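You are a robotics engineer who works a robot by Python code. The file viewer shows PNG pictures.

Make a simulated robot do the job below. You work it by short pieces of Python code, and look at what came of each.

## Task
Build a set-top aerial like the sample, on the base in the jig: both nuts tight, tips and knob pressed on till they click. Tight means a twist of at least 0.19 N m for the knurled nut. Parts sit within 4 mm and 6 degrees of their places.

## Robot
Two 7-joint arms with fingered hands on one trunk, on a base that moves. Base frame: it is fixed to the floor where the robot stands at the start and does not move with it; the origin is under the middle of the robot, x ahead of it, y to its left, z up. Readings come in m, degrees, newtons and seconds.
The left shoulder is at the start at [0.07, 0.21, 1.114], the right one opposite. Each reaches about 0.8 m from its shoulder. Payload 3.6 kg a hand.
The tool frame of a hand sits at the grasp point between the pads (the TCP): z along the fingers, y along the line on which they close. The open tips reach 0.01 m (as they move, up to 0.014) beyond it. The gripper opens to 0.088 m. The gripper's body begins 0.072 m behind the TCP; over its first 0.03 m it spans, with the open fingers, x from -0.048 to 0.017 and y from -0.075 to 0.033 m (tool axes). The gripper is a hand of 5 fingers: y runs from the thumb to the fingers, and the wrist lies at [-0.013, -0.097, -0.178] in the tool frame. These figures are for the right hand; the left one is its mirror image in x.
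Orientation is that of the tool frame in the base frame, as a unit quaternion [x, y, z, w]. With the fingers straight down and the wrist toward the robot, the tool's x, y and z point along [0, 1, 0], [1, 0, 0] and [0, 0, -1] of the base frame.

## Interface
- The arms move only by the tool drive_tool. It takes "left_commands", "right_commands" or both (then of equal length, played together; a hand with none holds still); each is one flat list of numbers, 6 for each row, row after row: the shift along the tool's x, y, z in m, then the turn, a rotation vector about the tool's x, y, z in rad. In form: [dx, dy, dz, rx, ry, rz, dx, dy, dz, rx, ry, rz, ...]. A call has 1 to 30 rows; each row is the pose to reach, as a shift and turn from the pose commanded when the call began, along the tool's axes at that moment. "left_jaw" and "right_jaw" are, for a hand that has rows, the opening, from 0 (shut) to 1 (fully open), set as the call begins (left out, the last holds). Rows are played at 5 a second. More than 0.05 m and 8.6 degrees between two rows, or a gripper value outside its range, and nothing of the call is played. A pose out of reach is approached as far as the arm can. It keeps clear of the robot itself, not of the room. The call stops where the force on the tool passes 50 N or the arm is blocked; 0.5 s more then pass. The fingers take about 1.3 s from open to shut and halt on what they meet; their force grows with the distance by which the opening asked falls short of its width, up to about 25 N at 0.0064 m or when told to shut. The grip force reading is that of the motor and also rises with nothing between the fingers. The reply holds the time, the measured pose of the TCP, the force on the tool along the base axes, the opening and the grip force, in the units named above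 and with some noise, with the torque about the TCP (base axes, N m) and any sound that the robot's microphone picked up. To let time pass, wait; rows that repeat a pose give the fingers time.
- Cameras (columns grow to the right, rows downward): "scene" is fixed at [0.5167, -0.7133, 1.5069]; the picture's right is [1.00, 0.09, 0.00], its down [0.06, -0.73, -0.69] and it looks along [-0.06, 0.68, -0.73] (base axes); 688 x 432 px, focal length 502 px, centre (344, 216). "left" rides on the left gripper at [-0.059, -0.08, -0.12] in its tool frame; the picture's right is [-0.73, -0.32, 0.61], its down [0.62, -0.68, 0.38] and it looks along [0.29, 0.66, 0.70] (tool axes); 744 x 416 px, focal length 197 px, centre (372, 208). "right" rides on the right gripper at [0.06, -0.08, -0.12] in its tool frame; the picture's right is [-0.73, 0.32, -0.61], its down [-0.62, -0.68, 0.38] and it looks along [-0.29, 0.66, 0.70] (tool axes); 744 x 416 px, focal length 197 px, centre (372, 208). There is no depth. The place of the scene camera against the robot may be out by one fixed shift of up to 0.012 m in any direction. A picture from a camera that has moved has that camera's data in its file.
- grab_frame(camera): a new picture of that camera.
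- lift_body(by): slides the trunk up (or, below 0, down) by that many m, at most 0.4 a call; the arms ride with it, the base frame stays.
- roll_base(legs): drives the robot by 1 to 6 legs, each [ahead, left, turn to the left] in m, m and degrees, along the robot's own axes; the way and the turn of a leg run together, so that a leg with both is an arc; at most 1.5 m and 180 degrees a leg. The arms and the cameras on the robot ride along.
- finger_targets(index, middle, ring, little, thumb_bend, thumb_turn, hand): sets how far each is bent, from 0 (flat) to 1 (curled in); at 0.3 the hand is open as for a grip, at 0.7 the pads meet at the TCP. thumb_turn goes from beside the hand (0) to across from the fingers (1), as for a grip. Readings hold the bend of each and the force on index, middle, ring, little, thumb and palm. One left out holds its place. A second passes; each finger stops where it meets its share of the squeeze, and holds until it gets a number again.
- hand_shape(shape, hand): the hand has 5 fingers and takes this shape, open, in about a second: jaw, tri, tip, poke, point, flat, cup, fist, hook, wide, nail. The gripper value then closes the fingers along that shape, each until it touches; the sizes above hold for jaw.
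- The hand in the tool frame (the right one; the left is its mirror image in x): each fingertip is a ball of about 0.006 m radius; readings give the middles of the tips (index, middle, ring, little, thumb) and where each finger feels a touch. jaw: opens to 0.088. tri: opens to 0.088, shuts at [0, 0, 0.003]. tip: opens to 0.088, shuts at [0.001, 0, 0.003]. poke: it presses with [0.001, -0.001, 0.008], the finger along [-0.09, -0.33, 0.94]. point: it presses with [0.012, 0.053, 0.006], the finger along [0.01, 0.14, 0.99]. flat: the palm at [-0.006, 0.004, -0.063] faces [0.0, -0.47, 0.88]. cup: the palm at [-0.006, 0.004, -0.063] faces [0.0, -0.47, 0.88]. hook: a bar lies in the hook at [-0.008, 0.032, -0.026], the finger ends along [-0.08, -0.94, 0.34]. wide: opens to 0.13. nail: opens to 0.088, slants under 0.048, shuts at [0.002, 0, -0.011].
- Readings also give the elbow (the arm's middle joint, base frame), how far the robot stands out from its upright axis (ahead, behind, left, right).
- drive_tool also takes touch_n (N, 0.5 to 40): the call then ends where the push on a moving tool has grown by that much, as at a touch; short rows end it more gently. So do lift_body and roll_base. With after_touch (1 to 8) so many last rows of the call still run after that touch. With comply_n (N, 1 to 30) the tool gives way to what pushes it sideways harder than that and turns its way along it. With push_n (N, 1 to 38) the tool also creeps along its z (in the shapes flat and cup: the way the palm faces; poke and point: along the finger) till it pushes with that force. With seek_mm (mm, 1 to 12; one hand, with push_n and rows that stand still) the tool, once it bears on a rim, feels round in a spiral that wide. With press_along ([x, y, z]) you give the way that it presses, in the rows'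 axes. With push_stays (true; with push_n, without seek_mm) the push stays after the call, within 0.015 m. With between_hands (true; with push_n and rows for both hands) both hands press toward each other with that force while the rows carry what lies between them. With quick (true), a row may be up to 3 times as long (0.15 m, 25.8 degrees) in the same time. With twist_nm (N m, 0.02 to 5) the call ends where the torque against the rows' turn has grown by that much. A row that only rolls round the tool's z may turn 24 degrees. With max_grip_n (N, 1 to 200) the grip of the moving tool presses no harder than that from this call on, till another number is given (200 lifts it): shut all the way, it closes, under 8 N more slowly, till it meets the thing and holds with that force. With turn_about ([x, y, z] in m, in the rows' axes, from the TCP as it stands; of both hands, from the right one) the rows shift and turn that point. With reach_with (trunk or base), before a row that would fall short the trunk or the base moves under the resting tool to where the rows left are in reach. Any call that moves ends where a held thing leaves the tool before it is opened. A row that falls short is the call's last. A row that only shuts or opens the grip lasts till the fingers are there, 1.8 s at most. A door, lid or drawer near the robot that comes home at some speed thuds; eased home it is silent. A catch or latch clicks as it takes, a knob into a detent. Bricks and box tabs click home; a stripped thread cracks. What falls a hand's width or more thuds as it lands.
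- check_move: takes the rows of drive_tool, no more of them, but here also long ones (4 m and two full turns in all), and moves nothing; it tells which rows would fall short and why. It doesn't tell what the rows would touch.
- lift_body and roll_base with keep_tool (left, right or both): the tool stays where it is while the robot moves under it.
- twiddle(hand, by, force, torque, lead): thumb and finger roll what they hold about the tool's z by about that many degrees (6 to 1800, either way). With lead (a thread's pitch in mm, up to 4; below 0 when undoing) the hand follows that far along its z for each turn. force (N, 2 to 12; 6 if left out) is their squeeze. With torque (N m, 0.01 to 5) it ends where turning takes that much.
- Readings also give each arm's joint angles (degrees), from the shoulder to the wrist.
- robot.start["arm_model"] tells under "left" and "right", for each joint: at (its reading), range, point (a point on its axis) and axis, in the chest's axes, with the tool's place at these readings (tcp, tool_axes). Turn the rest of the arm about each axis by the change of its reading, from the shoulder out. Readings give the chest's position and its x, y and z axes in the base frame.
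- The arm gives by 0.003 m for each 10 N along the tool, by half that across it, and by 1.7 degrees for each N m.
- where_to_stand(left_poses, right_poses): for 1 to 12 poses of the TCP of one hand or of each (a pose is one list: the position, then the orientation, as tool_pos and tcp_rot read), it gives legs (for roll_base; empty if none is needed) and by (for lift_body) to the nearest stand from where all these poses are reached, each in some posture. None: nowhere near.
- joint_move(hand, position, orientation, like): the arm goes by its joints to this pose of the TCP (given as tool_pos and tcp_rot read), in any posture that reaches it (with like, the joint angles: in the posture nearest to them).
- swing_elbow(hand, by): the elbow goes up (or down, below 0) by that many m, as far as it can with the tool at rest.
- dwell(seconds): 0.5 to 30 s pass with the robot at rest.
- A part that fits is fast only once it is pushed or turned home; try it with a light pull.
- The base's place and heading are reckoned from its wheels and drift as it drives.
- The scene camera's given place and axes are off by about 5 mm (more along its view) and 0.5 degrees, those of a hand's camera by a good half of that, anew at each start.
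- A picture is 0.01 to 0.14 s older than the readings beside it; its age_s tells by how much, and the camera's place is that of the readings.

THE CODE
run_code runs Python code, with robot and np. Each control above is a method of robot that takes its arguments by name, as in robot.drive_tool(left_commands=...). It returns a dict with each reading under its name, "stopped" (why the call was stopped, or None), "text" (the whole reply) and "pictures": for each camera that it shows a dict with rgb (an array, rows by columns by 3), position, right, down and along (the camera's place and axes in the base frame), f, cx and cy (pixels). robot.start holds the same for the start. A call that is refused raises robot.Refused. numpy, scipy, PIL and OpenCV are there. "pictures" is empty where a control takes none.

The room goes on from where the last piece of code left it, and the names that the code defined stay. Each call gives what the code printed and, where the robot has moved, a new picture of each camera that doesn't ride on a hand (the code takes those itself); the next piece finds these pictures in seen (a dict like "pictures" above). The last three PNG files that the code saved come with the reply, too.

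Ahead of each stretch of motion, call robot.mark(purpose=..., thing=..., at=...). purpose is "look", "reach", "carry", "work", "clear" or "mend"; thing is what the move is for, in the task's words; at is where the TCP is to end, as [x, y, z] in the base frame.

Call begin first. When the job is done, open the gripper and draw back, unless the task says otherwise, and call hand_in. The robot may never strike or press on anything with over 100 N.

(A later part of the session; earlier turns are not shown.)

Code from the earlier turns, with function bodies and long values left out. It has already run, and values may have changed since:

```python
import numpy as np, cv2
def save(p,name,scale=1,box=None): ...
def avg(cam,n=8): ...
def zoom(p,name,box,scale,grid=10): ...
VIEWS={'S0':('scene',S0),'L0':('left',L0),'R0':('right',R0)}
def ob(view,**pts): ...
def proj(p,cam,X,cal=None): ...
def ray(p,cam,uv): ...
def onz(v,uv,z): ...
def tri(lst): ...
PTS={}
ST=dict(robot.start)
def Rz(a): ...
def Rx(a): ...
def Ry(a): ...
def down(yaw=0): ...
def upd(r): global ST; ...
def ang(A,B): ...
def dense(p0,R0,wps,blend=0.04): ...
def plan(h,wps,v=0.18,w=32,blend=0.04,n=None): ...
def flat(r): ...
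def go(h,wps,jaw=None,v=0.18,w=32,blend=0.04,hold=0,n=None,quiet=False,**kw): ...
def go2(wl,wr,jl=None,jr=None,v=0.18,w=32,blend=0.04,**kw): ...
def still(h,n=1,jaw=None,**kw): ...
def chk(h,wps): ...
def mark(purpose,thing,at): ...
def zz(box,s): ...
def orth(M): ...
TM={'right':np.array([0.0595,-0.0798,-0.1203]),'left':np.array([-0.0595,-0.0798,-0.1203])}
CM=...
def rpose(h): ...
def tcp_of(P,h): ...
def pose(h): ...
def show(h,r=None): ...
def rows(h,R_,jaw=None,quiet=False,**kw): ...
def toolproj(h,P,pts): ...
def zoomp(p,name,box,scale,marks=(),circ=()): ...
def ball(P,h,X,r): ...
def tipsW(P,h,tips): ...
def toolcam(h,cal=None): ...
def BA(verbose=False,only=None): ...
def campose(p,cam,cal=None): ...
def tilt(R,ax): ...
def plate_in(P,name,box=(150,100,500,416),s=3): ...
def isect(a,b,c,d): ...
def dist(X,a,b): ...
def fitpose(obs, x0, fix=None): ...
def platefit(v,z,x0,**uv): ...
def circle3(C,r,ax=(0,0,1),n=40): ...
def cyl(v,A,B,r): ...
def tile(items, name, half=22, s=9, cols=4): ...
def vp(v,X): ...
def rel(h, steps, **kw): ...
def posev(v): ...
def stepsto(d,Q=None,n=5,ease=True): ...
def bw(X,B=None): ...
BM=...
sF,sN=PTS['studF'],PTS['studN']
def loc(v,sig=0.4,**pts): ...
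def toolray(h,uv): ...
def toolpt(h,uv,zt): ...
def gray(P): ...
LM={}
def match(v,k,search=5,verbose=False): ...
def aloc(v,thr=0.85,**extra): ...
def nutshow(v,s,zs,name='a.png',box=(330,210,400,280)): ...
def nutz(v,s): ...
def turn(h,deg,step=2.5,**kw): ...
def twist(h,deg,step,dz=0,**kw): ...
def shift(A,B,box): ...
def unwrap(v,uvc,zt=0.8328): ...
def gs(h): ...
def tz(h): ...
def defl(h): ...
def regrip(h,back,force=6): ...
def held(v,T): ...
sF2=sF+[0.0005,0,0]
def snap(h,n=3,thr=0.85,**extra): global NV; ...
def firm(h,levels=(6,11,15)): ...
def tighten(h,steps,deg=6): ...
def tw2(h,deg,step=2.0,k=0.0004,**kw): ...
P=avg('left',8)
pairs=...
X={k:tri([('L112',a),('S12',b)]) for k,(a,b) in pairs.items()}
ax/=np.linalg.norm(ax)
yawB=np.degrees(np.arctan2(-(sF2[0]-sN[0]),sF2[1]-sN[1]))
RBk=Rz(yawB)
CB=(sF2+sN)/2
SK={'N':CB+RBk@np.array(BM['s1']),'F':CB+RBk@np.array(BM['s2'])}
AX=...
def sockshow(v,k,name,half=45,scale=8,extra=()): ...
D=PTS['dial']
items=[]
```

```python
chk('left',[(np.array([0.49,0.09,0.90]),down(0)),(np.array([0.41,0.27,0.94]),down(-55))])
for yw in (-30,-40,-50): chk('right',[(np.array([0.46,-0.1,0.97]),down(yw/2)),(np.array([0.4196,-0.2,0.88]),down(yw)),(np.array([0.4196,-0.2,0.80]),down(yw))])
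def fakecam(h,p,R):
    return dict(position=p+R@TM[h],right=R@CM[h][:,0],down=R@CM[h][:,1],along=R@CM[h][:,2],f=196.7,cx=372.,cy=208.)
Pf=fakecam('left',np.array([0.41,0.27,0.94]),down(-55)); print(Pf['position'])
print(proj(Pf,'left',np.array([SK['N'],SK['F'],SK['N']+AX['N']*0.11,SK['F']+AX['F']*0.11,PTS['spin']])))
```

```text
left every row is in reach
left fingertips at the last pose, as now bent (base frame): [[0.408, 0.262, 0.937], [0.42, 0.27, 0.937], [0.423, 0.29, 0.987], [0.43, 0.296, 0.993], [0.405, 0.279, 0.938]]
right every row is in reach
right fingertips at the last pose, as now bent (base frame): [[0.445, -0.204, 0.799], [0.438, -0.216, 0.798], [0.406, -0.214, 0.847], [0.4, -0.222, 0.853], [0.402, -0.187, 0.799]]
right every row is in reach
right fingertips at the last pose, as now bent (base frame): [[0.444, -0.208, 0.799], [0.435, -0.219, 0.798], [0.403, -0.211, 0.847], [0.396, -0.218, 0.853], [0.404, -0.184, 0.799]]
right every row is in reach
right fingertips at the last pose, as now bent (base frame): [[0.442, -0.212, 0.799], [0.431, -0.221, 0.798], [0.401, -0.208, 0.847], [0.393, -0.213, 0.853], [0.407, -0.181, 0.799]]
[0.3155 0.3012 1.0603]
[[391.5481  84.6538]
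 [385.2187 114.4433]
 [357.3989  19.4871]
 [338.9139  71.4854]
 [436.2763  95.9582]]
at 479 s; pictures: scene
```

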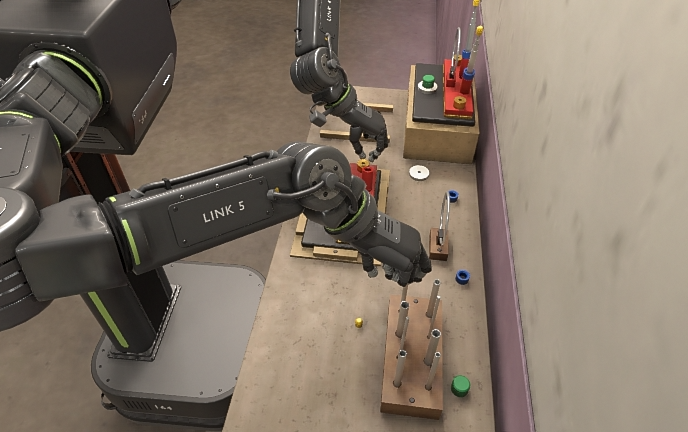

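```python
mark('reach','dial',[D[0],D[1],0.82])
r=upd(robot.hand_shape(shape='nail',hand='right'))
r=go2([(np.array([0.49,0.085,0.895]),down(-3)),(np.array([0.42,0.26,0.92]),down(-55))],[(np.array([0.555,-0.12,0.965]),down(2)),(np.array([0.595,0.06,0.925]),down(5)),(np.array([D[0],D[1],0.82]),down(5))],jl=0.4,jr=0.048/0.088,max_grip_n=6)
v=snap('right'); print(ST['right_fingertips']); save(VIEWS[v][1],'a.png',2)
p,R=posev(v); print(p)
zoomp(VIEWS[v][1],'b.png',(310,200,410,300),9,[],cyl(v,[D[0],D[1],0.786],[D[0],D[1],0.780],0.02))
```

```text
left t 485.0 p [0.42   0.2609 0.9199] rd-p [-1.3  0.8  0.8] yaw,rx,ry [-55.03   0.04   0.07] F [-0.1, 0.8, 0.9] T [-0.03, -0.01, 0.0] open 0.0335 grip 0.1 [0.0, 0.0, 0.0, 0.1, 0.1, 0.1] q [116.3, 83.2, -120.8, 124.3, 101.4, -48.9, -19.6]
right t 485.0 p [0.6083 0.0934 0.8194] rd-p [0.7 0.4 1.3] yaw,rx,ry [ 5.02  0.2  -0.09] F [0.5, -0.3, -0.2] T [0.03, 0.01, 0.0] open 0.0481 grip 0.0 [0.0, 0.0, 0.0, 0.0, 0.0, 0.0] q [87.6, -2.0, -109.8, 65.6, 57.2, -58.1, 79.5]
  > left joints allow a turn about the tool's z of: [90.0, -120.0]
  > right joints allow a turn about the tool's z of: [40.0, -80.0]
{'lscr2': 0.97, 'dial': 0.88}
loc R113 dv [0.5 0.  0.1] [-0.01  0.02  0.02] res [-0.1  0.1  0.1 -0.1] tcp [0.6085 0.093  0.8197]
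[[0.0003, 0.03, -0.0106], [-0.0067, -0.0032, -0.0394], [-0.0213, -0.0061, -0.0464], [-0.0298, -0.0071, -0.0517], [-0.0004, -0.0315, -0.0111]]
[0.6085 0.093  0.8197]
at 485 s; pictures: scene, a.png, b.png
```

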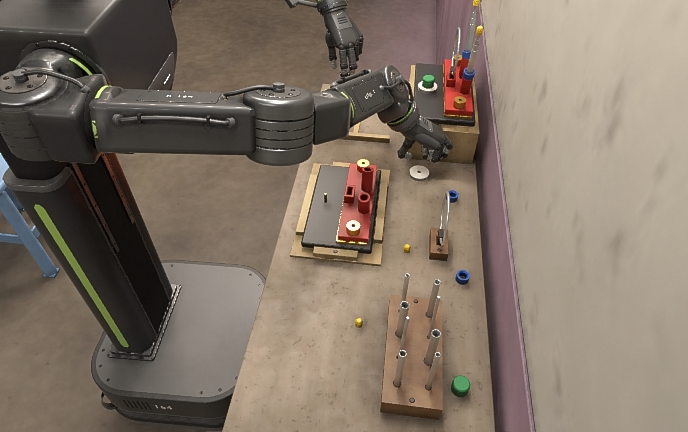

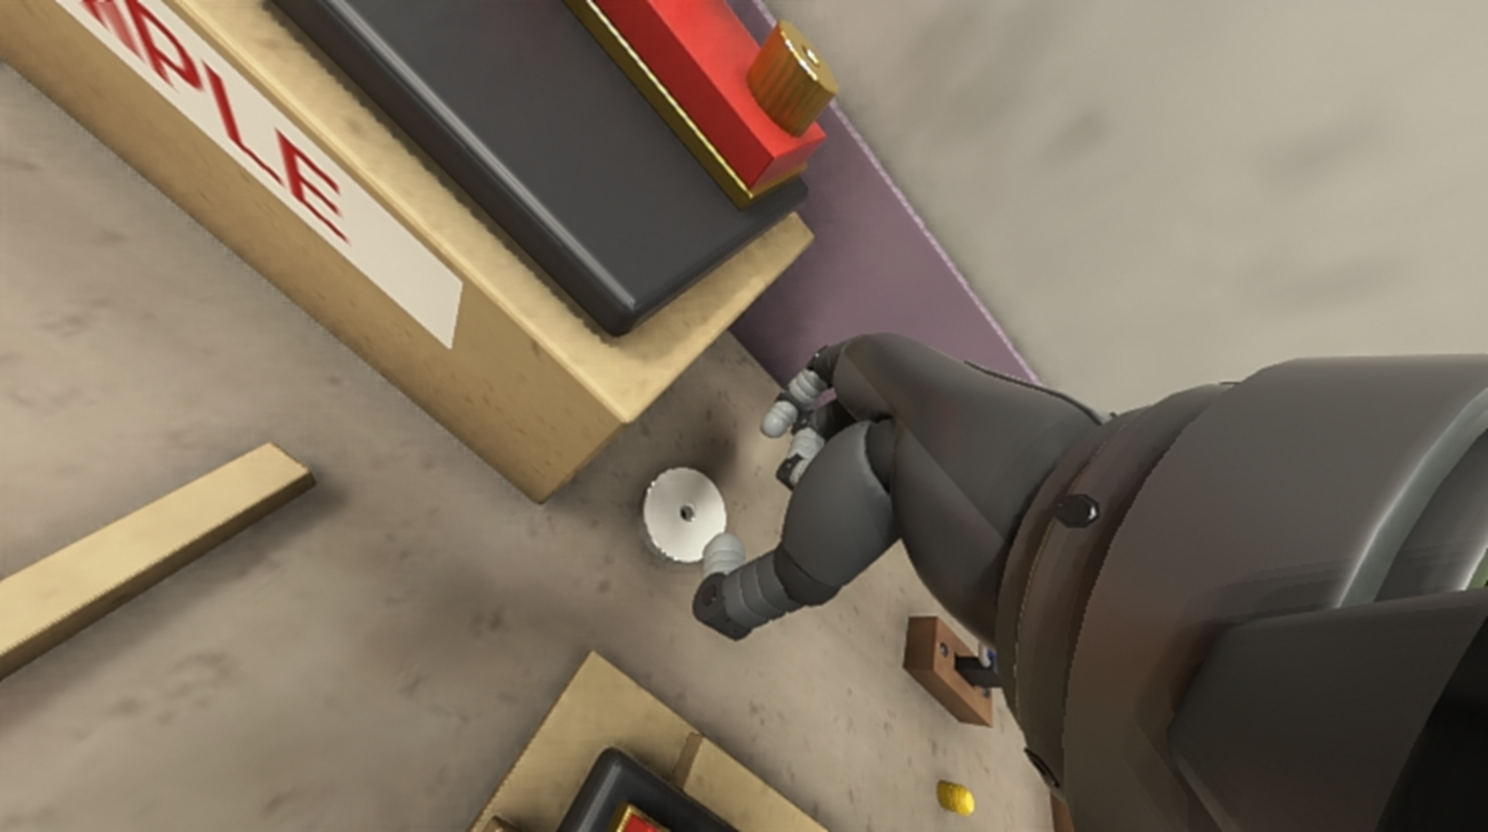

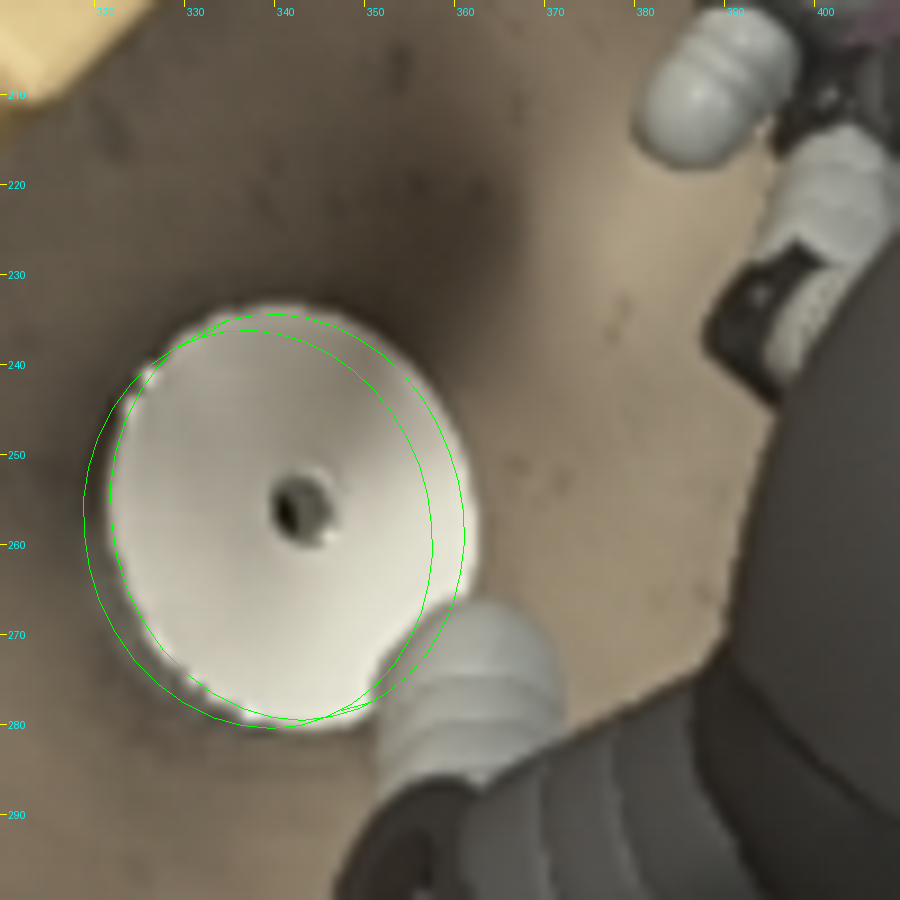

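```python
Dn=onz(v,(342.8,256.3),0.786); print(Dn, R.T@(Dn-p), toolpt('right',(342.8,256.3),p[2]-0.786))
zoomp(VIEWS[v][1],'b.png',(310,200,410,300),9,[proj(toolcam('right'),'right',np.array(t)) for t in np.array(ST['right_fingertips'])[[0,4]]],cyl(v,[Dn[0],Dn[1],0.786],[Dn[0],Dn[1],0.780],0.021))
```

```text
[0.6046 0.0944 0.786 ] [ 0.0016 -0.0038  0.0336] [ 0.0016 -0.0038  0.0337]
at 485 s; pictures: b.png
```

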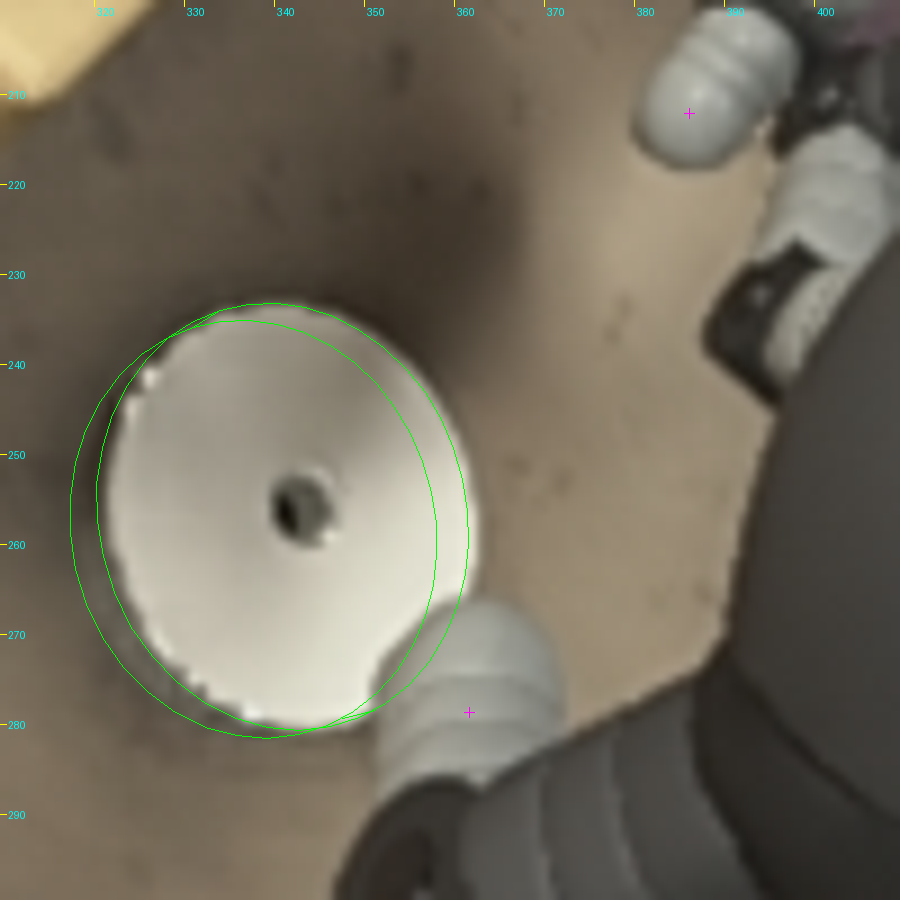

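```python
mark('reach','dial',[Dn[0],Dn[1],0.776])
rows('right',[[0.0005,-0.0012,0.006,0,0,0],[0.0012,-0.003,0.018,0,0,0],[0.0015,-0.0038,0.028,0,0,0],[0.0015,-0.0038,0.032,0,0,0]])
v=snap('right'); p,R=posev(v); print(R.T@(Dn-p))
zoomp(VIEWS[v][1],'b.png',(320,190,420,290),9,[proj(toolcam('right'),'right',np.array(t)) for t in np.array(ST['right_fingertips'])[[0,4]]],cyl(v,[Dn[0],Dn[1],0.786],[Dn[0],Dn[1],0.780],0.0205))
```

```text
right t 486.3 p [0.6034 0.0953 0.7891] rd-p [ 0.8 -0.1  0.6] yaw,rx,ry [ 5.04 -0.01 -0.04] F [0.2, -0.3, 0.1] T [0.02, 0.0, -0.02] open 0.0481 grip 0.1 [0.1, 0.1, 0.1, 0.0, 0.1, 0.1] q [80.3, -1.9, -104.6, 63.6, 49.2, -59.7, 78.2]
  > right joints allow a turn about the tool's z of: [40.0, -80.0]
{}
[-0.0011  0.0012  0.0031]
at 486 s; pictures: scene, b.png
```

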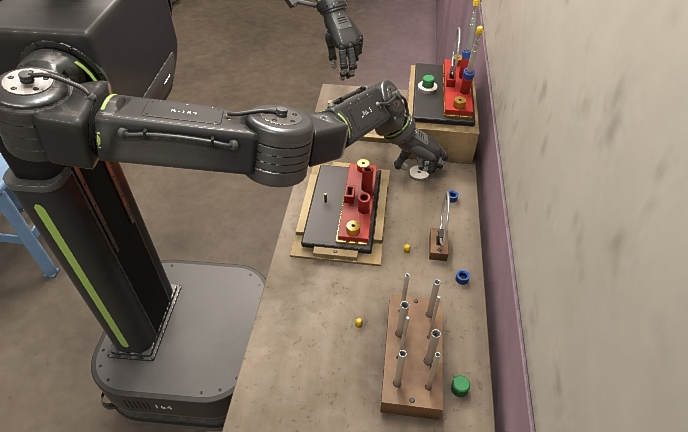

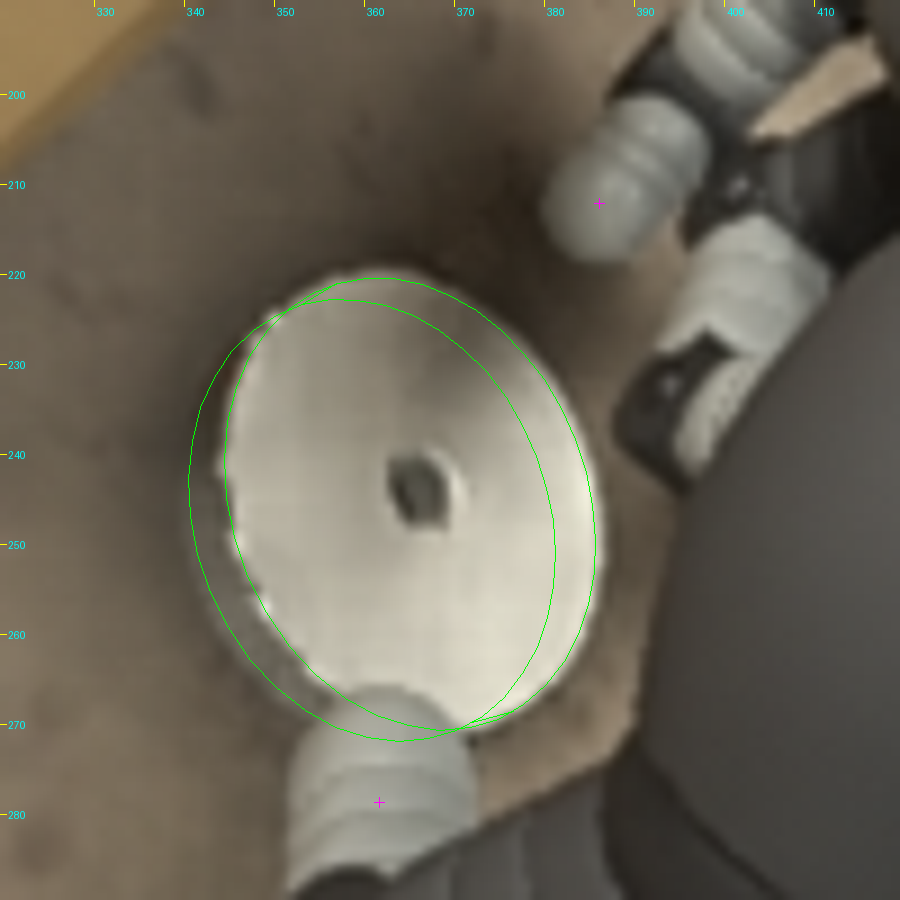

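```python
r=rows('right',[[-0.0008,0.001,0.003,0,0,0],[-0.0009,0.0011,0.007,0,0,0],[-0.0009,0.0011,0.011,0,0,0],[-0.0009,0.0011,0.014,0,0,0],[-0.0009,0.0011,0.017,0,0,0]],touch_n=3)
gs('right')
v=snap('right'); p,R=posev(v); print(R.T@(Dn-p))
zoomp(VIEWS[v][1],'b.png',(330,190,430,290),9,[proj(toolcam('right'),'right',np.array(t)) for t in np.array(ST['right_fingertips'])[[0,4]]],cyl(v,[Dn[0],Dn[1],0.786],[Dn[0],Dn[1],0.780],0.021))
```

```text
right t 488.0 p [0.6035 0.0951 0.7758] rd-p [ 1.9 -0.   1.1] yaw,rx,ry [4.87 0.05 0.1 ] F [0.0, 0.6, 0.1] T [0.02, 0.02, -0.03] open 0.0481 grip 0.1 [0.0, 0.0, 0.0, 0.0, 0.5, 0.1] q [74.4, -1.8, -97.7, 61.4, 42.6, -61.5, 74.4]
STOPPED stopped in row 5 (right hand): the force on the tool changed by as much as was asked; the commanded pose now lies on the row's line, as far along as the tool got
  > right joints allow a turn about the tool's z of: [40.0, -80.0]
  > stopped in row 5 (right hand): the force on the tool changed by as much as was asked; the commanded pose now lies on the row's line, as far along as the tool got
t 488.0 F [0.0, 0.6, 0.1] mean [-0.22, 0.11, 0.39] T [0.02, 0.02, -0.03] open 0.0481 grip 0.1 [0.0, 0.0, 0.0, 0.0, 0.5, 0.1] [[-0.0009, 0.0298, -0.011], [-0.0067, -0.0032, -0.0394], [-0.0004, -0.0315, -0.0111]] [None, None, None, None, [-0.0033, -0.0273, -0.0039]]
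{}
[-0.0008  0.001  -0.0102]
at 488 s; pictures: scene, b.png
```

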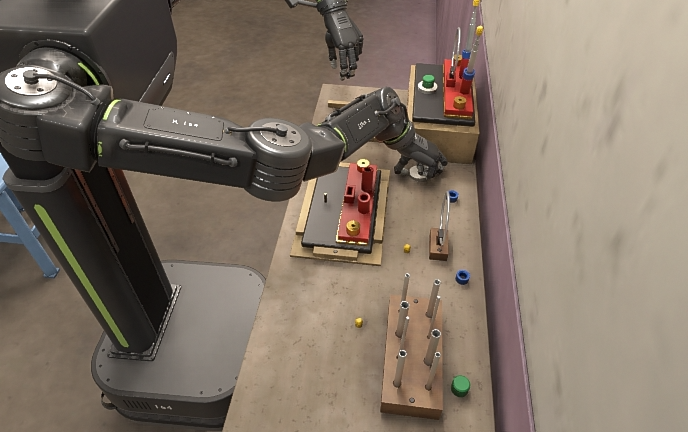

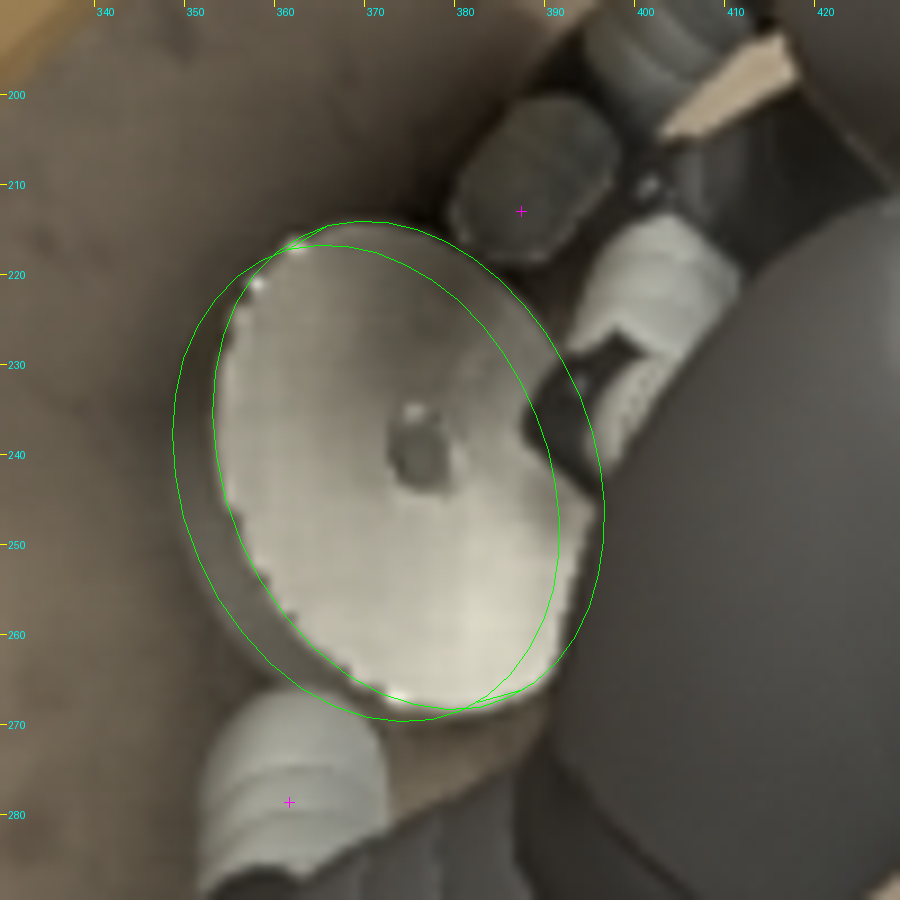

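```python
r=rows('right',[[0]*6]*3,push_n=3); gs('right')
r=rows('right',[[0]*6]*5,jaw=0,push_n=3,max_grip_n=5); gs('right')
v=snap('right'); p,R=posev(v)
zoomp(VIEWS[v][1],'b.png',(330,190,430,290),9,[proj(toolcam('right'),'right',np.array(t)) for t in np.array(ST['right_fingertips'])[[0,4]]],cyl(v,[Dn[0],Dn[1],0.786],[Dn[0],Dn[1],0.780],0.021))
```

```text
right t 488.7 p [0.6035 0.095  0.7757] rd-p [1.8 0.1 1.1] yaw,rx,ry [4.89 0.08 0.08] F [0.2, -0.3, 4.3] T [-0.02, 0.09, -0.05] open 0.0481 grip 0.1 [0.0, 0.0, 0.0, 0.0, 3.6, 0.0] q [74.3, -1.8, -97.7, 61.2, 42.6, -61.3, 74.3]
  > right joints allow a turn about the tool's z of: [40.0, -80.0]
t 488.7 F [0.2, -0.3, 4.3] mean [-0.36, 0.08, 1.8] T [-0.02, 0.09, -0.05] open 0.0481 grip 0.1 [0.0, 0.0, 0.0, 0.0, 3.6, 0.0] [[-0.0009, 0.0298, -0.011], [-0.0067, -0.0032, -0.0394], [-0.0004, -0.0315, -0.0111]] [None, None, None, None, [-0.0031, -0.0274, -0.0037]]
right t 490.4 p [0.6037 0.0939 0.774 ] rd-p [0.1 1.3 1.4] yaw,rx,ry [ 4.9   0.13 -0.2 ] F [0.6, 0.4, 1.7] T [0.01, -0.05, 0.03] open 0.0378 grip 5.0 [6.4, 0.0, 0.0, 0.0, 5.1, 0.0] q [74.2, -1.7, -97.8, 61.5, 42.3, -61.3, 74.6]
  > right joints allow a turn about the tool's z of: [40.0, -80.0]
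t 490.4 F [0.6, 0.4, 1.7] mean [0.23, 0.4, 1.97] T [0.01, -0.05, 0.03] open 0.0378 grip 5.0 [6.4, 0.0, 0.0, 0.0, 5.1, 0.0] [[0.0004, 0.0239, -0.0106], [-0.0066, -0.0035, -0.0453], [0.0016, -0.0252, -0.0115]] [[0.0012, 0.0211, -0.009], None, None, None, [-0.0003, -0.0208, -0.0112]]
{}
at 490 s; pictures: scene, b.png
```

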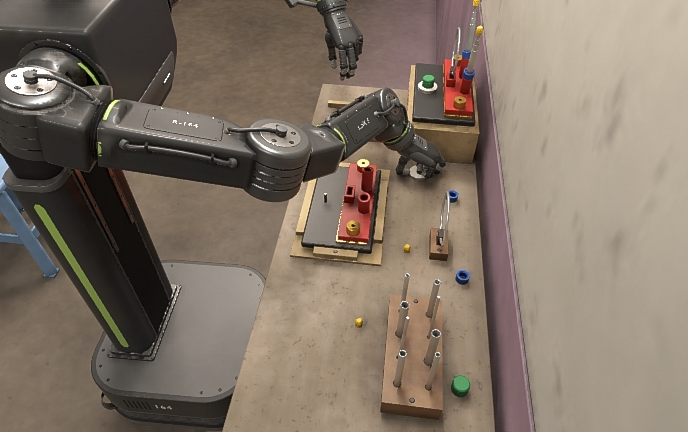

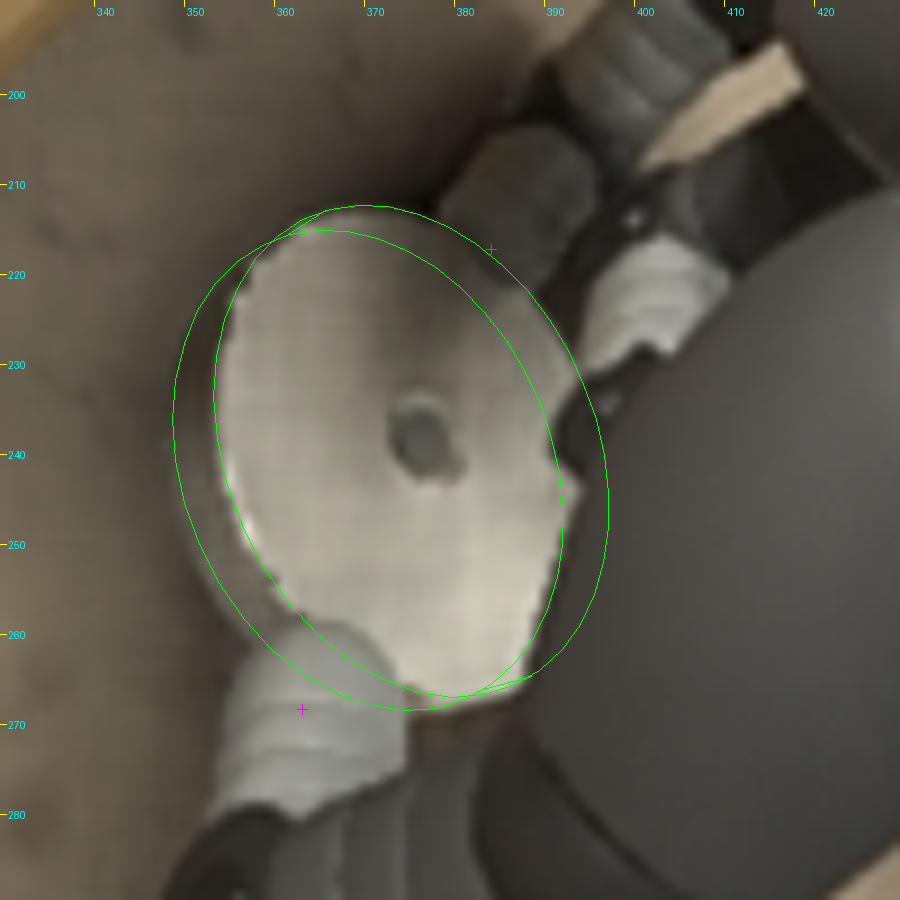

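```python
mark('carry','dial',[0.4196,-0.0256,0.81])
r=rows('right',[[0,0,-0.004,0,0,0],[0,0,-0.011,0,0,0],[0,0,-0.019,0,0,0],[0,0,-0.027,0,0,0]]); gs('right')
v=snap('right'); p,R=posev(v)
TD=np.array([-0.0005,0.0012,-0.012])
def heldcyl(h,A,B,r):
    P=toolcam(h); VIEWS['_t']=(h,P); return cyl('_t',A,B,r)
zoomp(VIEWS[v][1],'b.png',(330,190,430,290),9,[],heldcyl('right',TD,TD+[0,0,0.006],0.021))
zoom(avg('scene',3),'a.png',(385,125,465,195),10)
```

```text
right t 491.7 p [0.6027 0.0949 0.801 ] rd-p [ 2.3 -0.2  0.5] yaw,rx,ry [ 4.89  0.07 -0.1 ] F [-0.5, -0.7, -0.2] T [0.02, -0.02, -0.01] open 0.0376 grip 5.2 [4.7, 0.0, 0.1, 0.0, 4.7, 0.0] q [75.5, -0.4, -94.3, 64.7, 42.5, -65.1, 73.0]
  > right joints allow a turn about the tool's z of: [40.0, -80.0]
t 491.7 F [-0.5, -0.7, -0.2] mean [0.23, 0.4, 1.97] T [0.02, -0.02, -0.01] open 0.0376 grip 5.2 [4.7, 0.0, 0.1, 0.0, 4.7, 0.0] [[0.0004, 0.0239, -0.0106], [-0.0068, -0.0016, -0.0485], [0.0016, -0.0252, -0.0115]] [[0.002, 0.0214, -0.0111], None, None, None, [0.0001, -0.021, -0.0113]]
{}
at 492 s; pictures: scene, b.png, a.png
```

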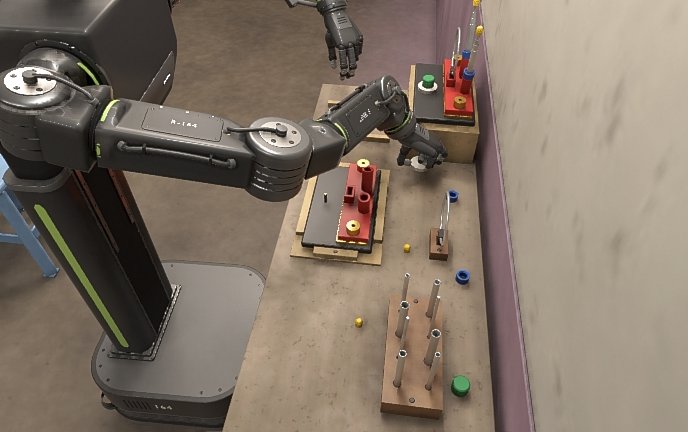

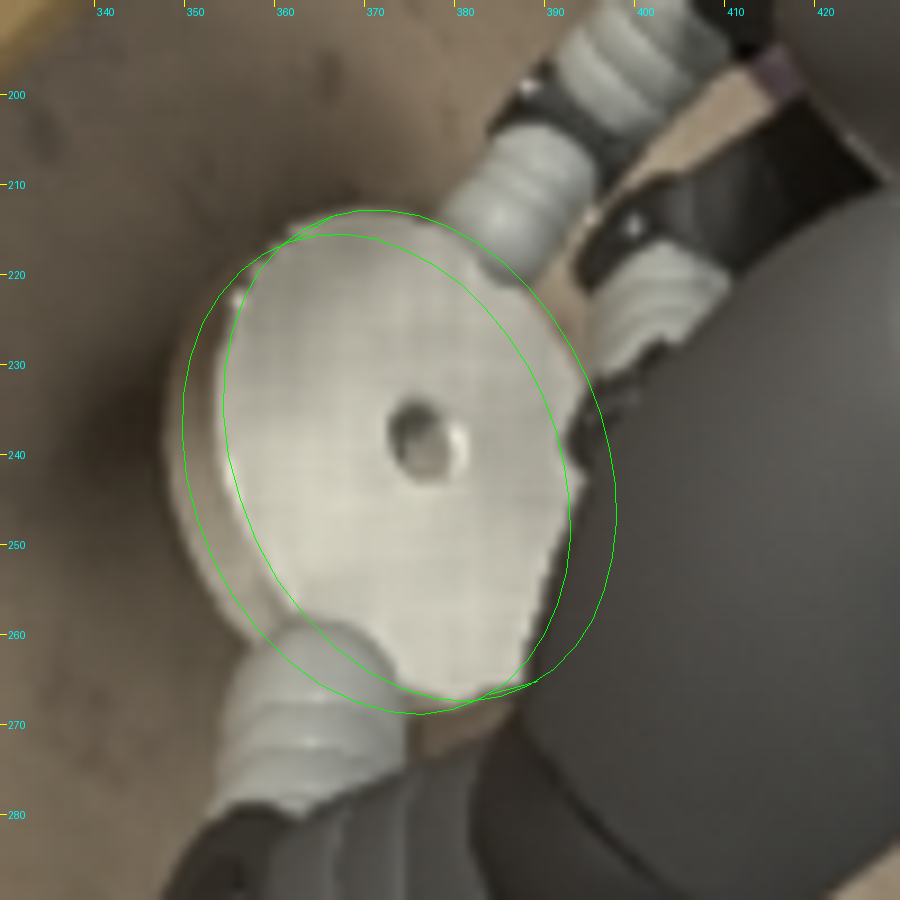

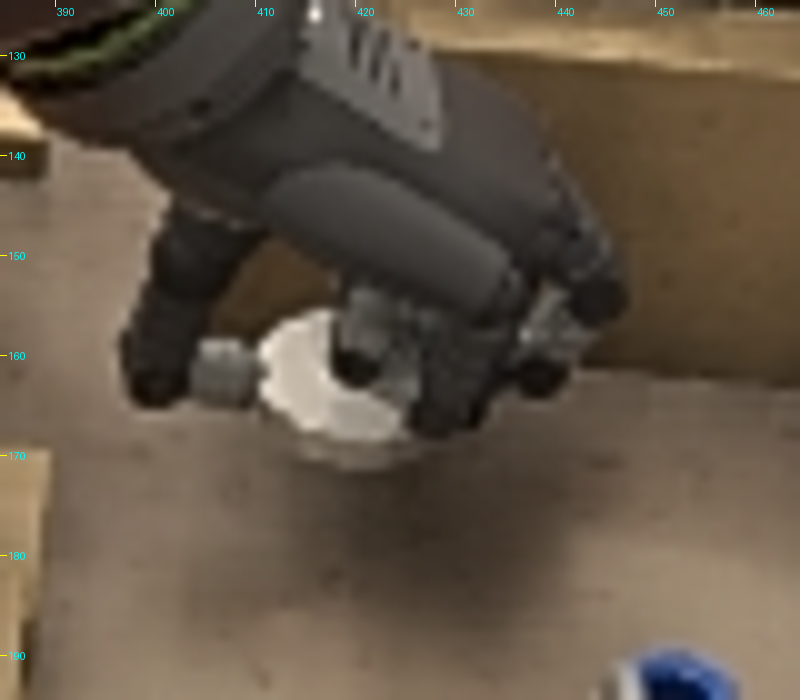

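```python
LM.pop('dial',None) if isinstance(LM,dict) else LM.remove('dial')
SP=PTS['spin']
for yw in (-45,-55,-65): chk('right',[(np.array([0.59,0.08,0.89]),down(0)),(np.array([0.50,0.03,0.90]),down(yw/2)),(np.array([SP[0],SP[1],0.87]),down(yw)),(np.array([SP[0],SP[1],0.795]),down(yw))])
```

```text
right every row is in reach
right fingertips at the last pose, as now bent (base frame): [[0.439, -0.041, 0.806], [0.415, -0.029, 0.843], [0.403, -0.036, 0.848], [0.395, -0.043, 0.853], [0.404, -0.007, 0.807]]
right every row is in reach
right fingertips at the last pose, as now bent (base frame): [[0.436, -0.044, 0.806], [0.414, -0.027, 0.843], [0.401, -0.033, 0.848], [0.392, -0.038, 0.853], [0.407, -0.004, 0.807]]
right every row is in reach
right fingertips at the last pose, as now bent (base frame): [[0.432, -0.046, 0.806], [0.414, -0.026, 0.843], [0.4, -0.029, 0.848], [0.39, -0.033, 0.853], [0.411, -0.002, 0.807]]
at 492 s; pictures: scene
```

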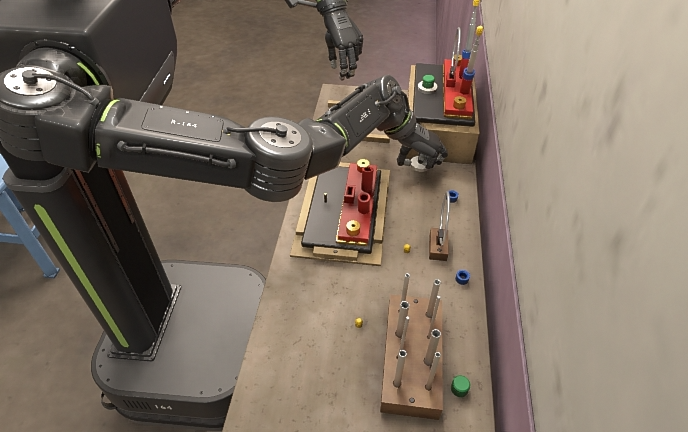

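```python
r=go('right',[(np.array([0.595,0.085,0.885]),down(3)),(np.array([0.51,0.04,0.90]),down(-25)),(np.array([SP[0]+0.01,SP[1],0.89]),down(-52)),(np.array([SP[0],SP[1],0.86]),down(-55))],v=0.15)
v=snap('right'); p,R=posev(v); save(VIEWS[v][1],'a.png',2)
zoomp(VIEWS[v][1],'b.png',(310,200,410,300),9,[vp(v,SP)],heldcyl('right',TD,TD+[0,0,0.006],0.021)+cyl(v,SP,PTS['spinb'],0.003))
```

```text
right t 495.2 p [ 0.421 -0.026  0.858] rd-p [1.3 0.  0.9] yaw,rx,ry [-54.87  -0.02   0.04] F [0.5, -0.6, -1.1] T [0.02, 0.0, -0.03] open 0.0377 grip 4.9 [4.6, 0.0, 0.0, 0.0, 4.8, 0.1] q [115.9, -2.6, -128.3, 110.5, 90.0, -80.6, 160.0]
  > right joints allow a turn about the tool's z of: [50.0, -120.0]
{'scrF': 0.96, 'lscr': 0.86, 'lscr2': 0.96, 'rs1': 0.91}
loc R118 dv [-0.7 -1.5 -0.2] [ 0.04 -0.04  0.03] res [ 0.  -0.1 -0.1 -0.2 -0.2 -0.1  0.1  0.5] tcp [ 0.4227 -0.0256  0.8582]
at 495 s; pictures: scene, a.png, b.png
```

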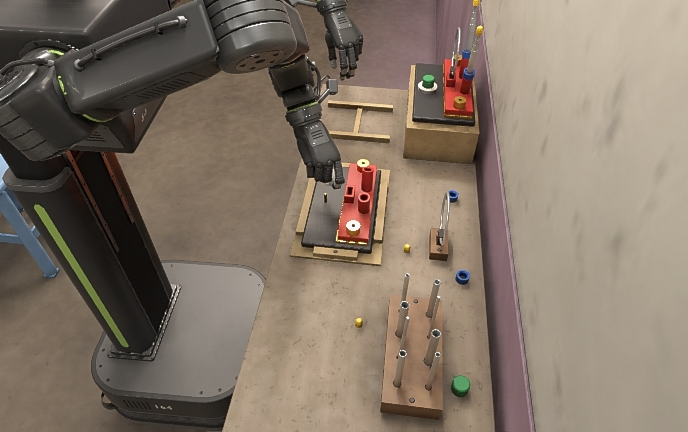

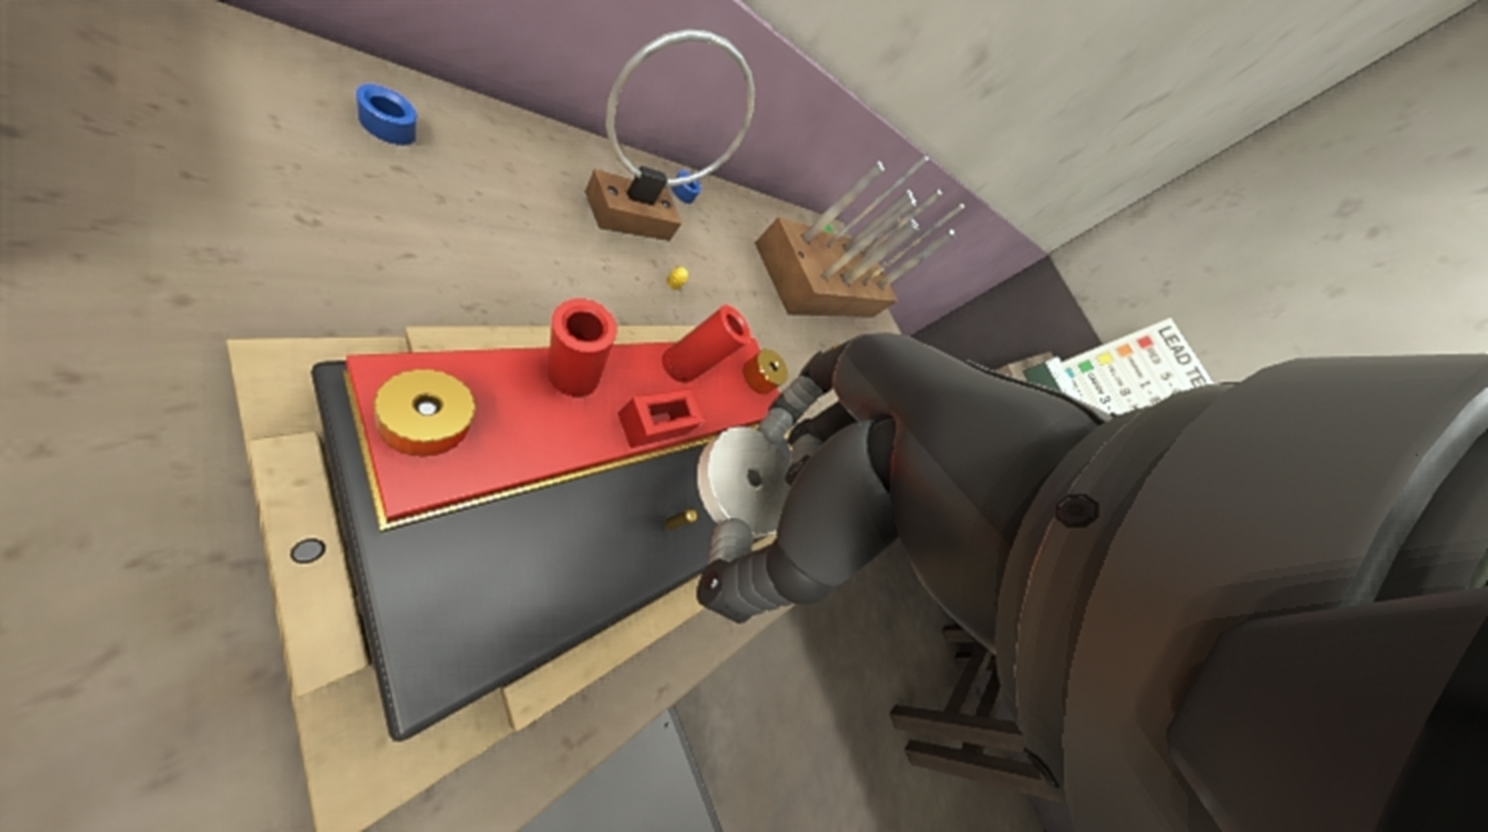

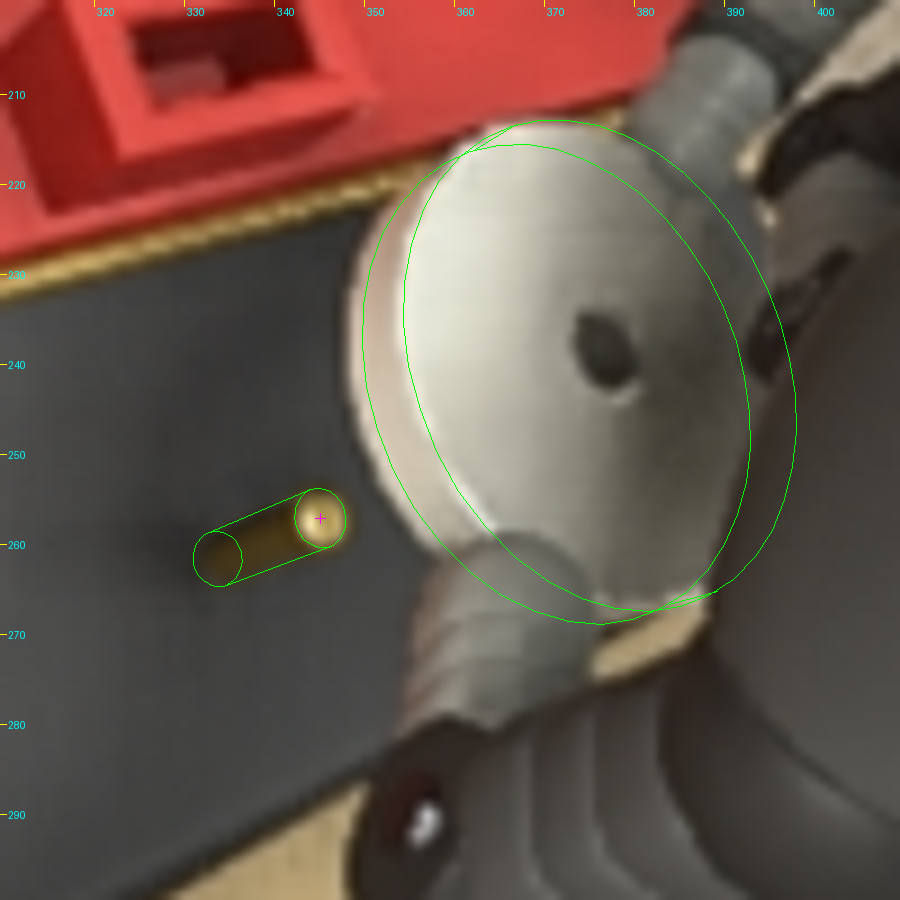

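```python
SPn=onz(v,(345.3,257.6),0.8218); print(SPn)
TD=toolpt('right',(377.0,238.7),-0.0118); print(TD)
d=R.T@(SPn-p); print(d)
dx,dy=d[0]-TD[0],d[1]-TD[1]; dz=d[2]-(-0.0058)-0.004
rows('right',[[dx*k,dy*k,dz*u,0,0,0] for k,u in ((.3,.12),(.7,.4),(1,.7),(1,.92),(1,1))])
v=snap('right'); p,R=posev(v); d=R.T@(SPn-p); print(d,d-TD)
zoomp(VIEWS[v][1],'b.png',(330,190,430,290),9,[vp(v,SPn)],heldcyl('right',TD,TD+[0,0,0.006],0.021)+cyl(v,SPn,SPn-[0,0,.022],0.003))
zoom(avg('scene',3),'a.png',(290,150,370,230),10)
```

```text
[ 0.4197 -0.0253  0.8218]
[ 0.0006  0.001  -0.0118]
[-0.0023 -0.002   0.0364]
right t 496.6 p [ 0.416  -0.0245  0.8208] rd-p [0.8 0.2 2.6] yaw,rx,ry [-54.87  -0.05   0.06] F [0.6, 0.1, 0.2] T [0.0, -0.02, 0.0] open 0.037 grip 4.8 [4.2, 0.0, 0.1, 0.0, 4.4, 0.1] q [110.0, -3.9, -130.0, 108.9, 85.5, -80.6, 163.2]
  > right joints allow a turn about the tool's z of: [40.0, -120.0]
{'scrF': 0.96, 'lscr': 0.92, 'lscr2': 0.93, 'rs1': 0.86}
loc R119 dv [-0.8 -1.8 -0.1] [ 0.02 -0.03  0.02] res [-0.  -0.1 -0.2  0.  -0.1 -0.1  0.1  0.2] tcp [ 0.4181 -0.0243  0.8211]
[ 0.0008  0.0018 -0.0007] [0.0002 0.0008 0.0111]
at 497 s; pictures: scene, b.png, a.png
```

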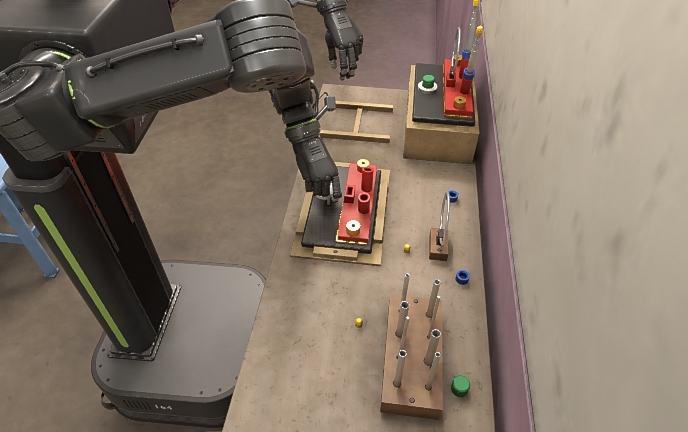

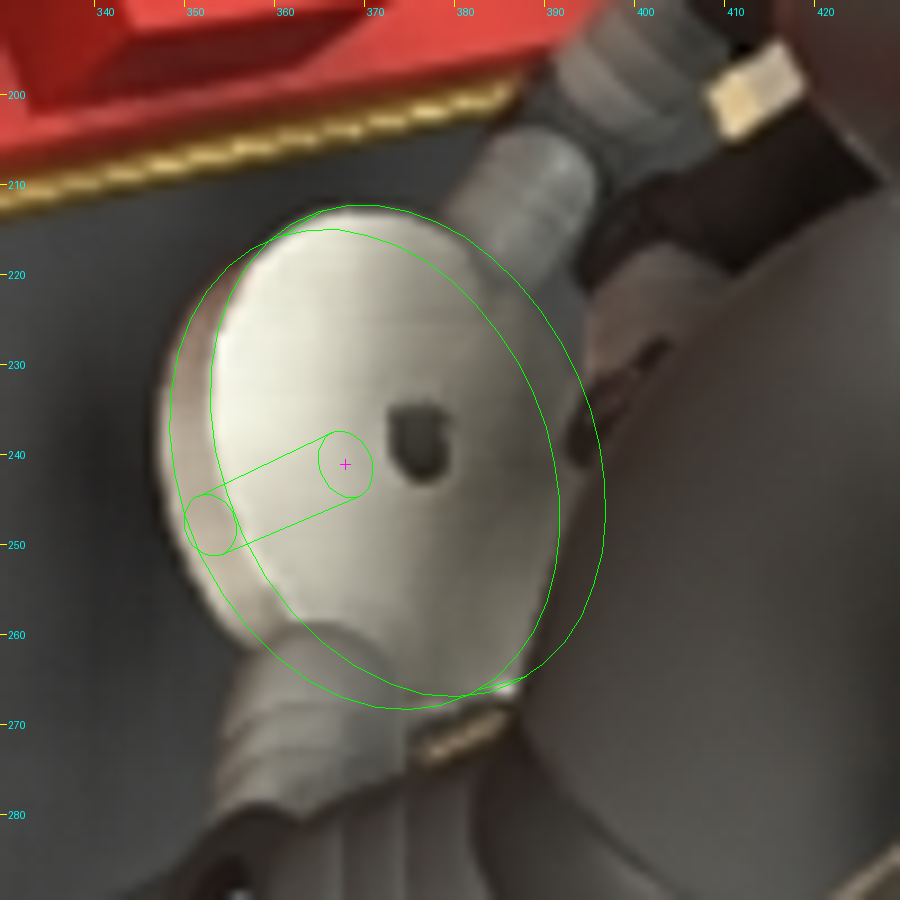

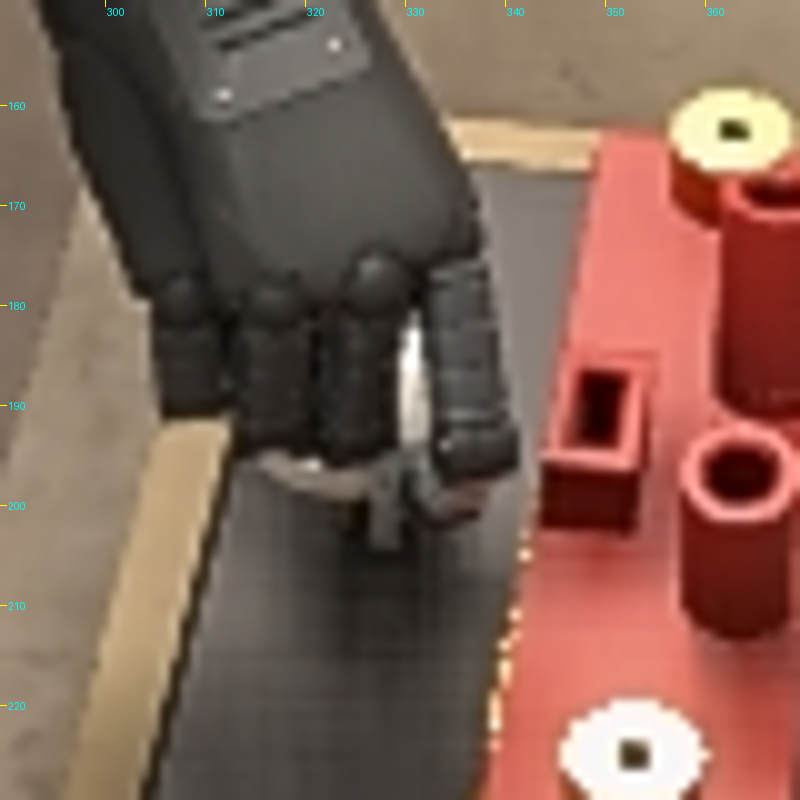

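```python
r=rows('right',[[0.0002,0.0007,0.002,0,0,0],[0.0002,0.0008,0.005,0,0,0],[0.0002,0.0008,0.008,0,0,0],[0.0002,0.0008,0.011,0,0,0],[0.0002,0.0008,0.013,0,0,0]],touch_n=2.5); gs('right')
v=snap('right'); p,R=posev(v); d=R.T@(SPn-p); print(d,d-TD)
zoomp(VIEWS[v][1],'b.png',(330,190,430,290),9,[vp(v,SPn)],heldcyl('right',TD,TD+[0,0,0.006],0.021))
```

```text
right t 498.0 p [ 0.4169 -0.0253  0.809 ] rd-p [0.3 0.2 2. ] yaw,rx,ry [-54.85  -0.06   0.16] F [0.3, -0.9, 0.7] T [0.0, -0.02, -0.02] open 0.0366 grip 5.4 [4.1, 0.0, 0.0, 0.0, 4.0, 0.0] q [108.3, -4.5, -131.1, 108.0, 84.2, -80.1, 163.8]
  > right joints allow a turn about the tool's z of: [40.0, -130.0]
t 498.0 F [0.3, -0.9, 0.7] mean [0.23, 0.4, 1.97] T [0.0, -0.02, -0.02] open 0.0366 grip 5.4 [4.1, 0.0, 0.0, 0.0, 4.0, 0.0] [[0.0004, 0.0231, -0.0108], [-0.0068, -0.0016, -0.0485], [0.0011, -0.0252, -0.0107]] [[0.0002, 0.0195, -0.0071], None, None, None, [-0.0022, -0.021, -0.0064]]
{'scrF': 0.96, 'lscr2': 0.94}
loc R120 dv [-0.7 -1.5 -0.3] [ 0.03 -0.03  0.01] res [-0.  -0.1 -0.1 -0. ] tcp [ 0.4186 -0.0249  0.8094]
[ 0.0007  0.001  -0.0124] [ 0.0001  0.     -0.0006]
at 498 s; pictures: scene, b.png
```

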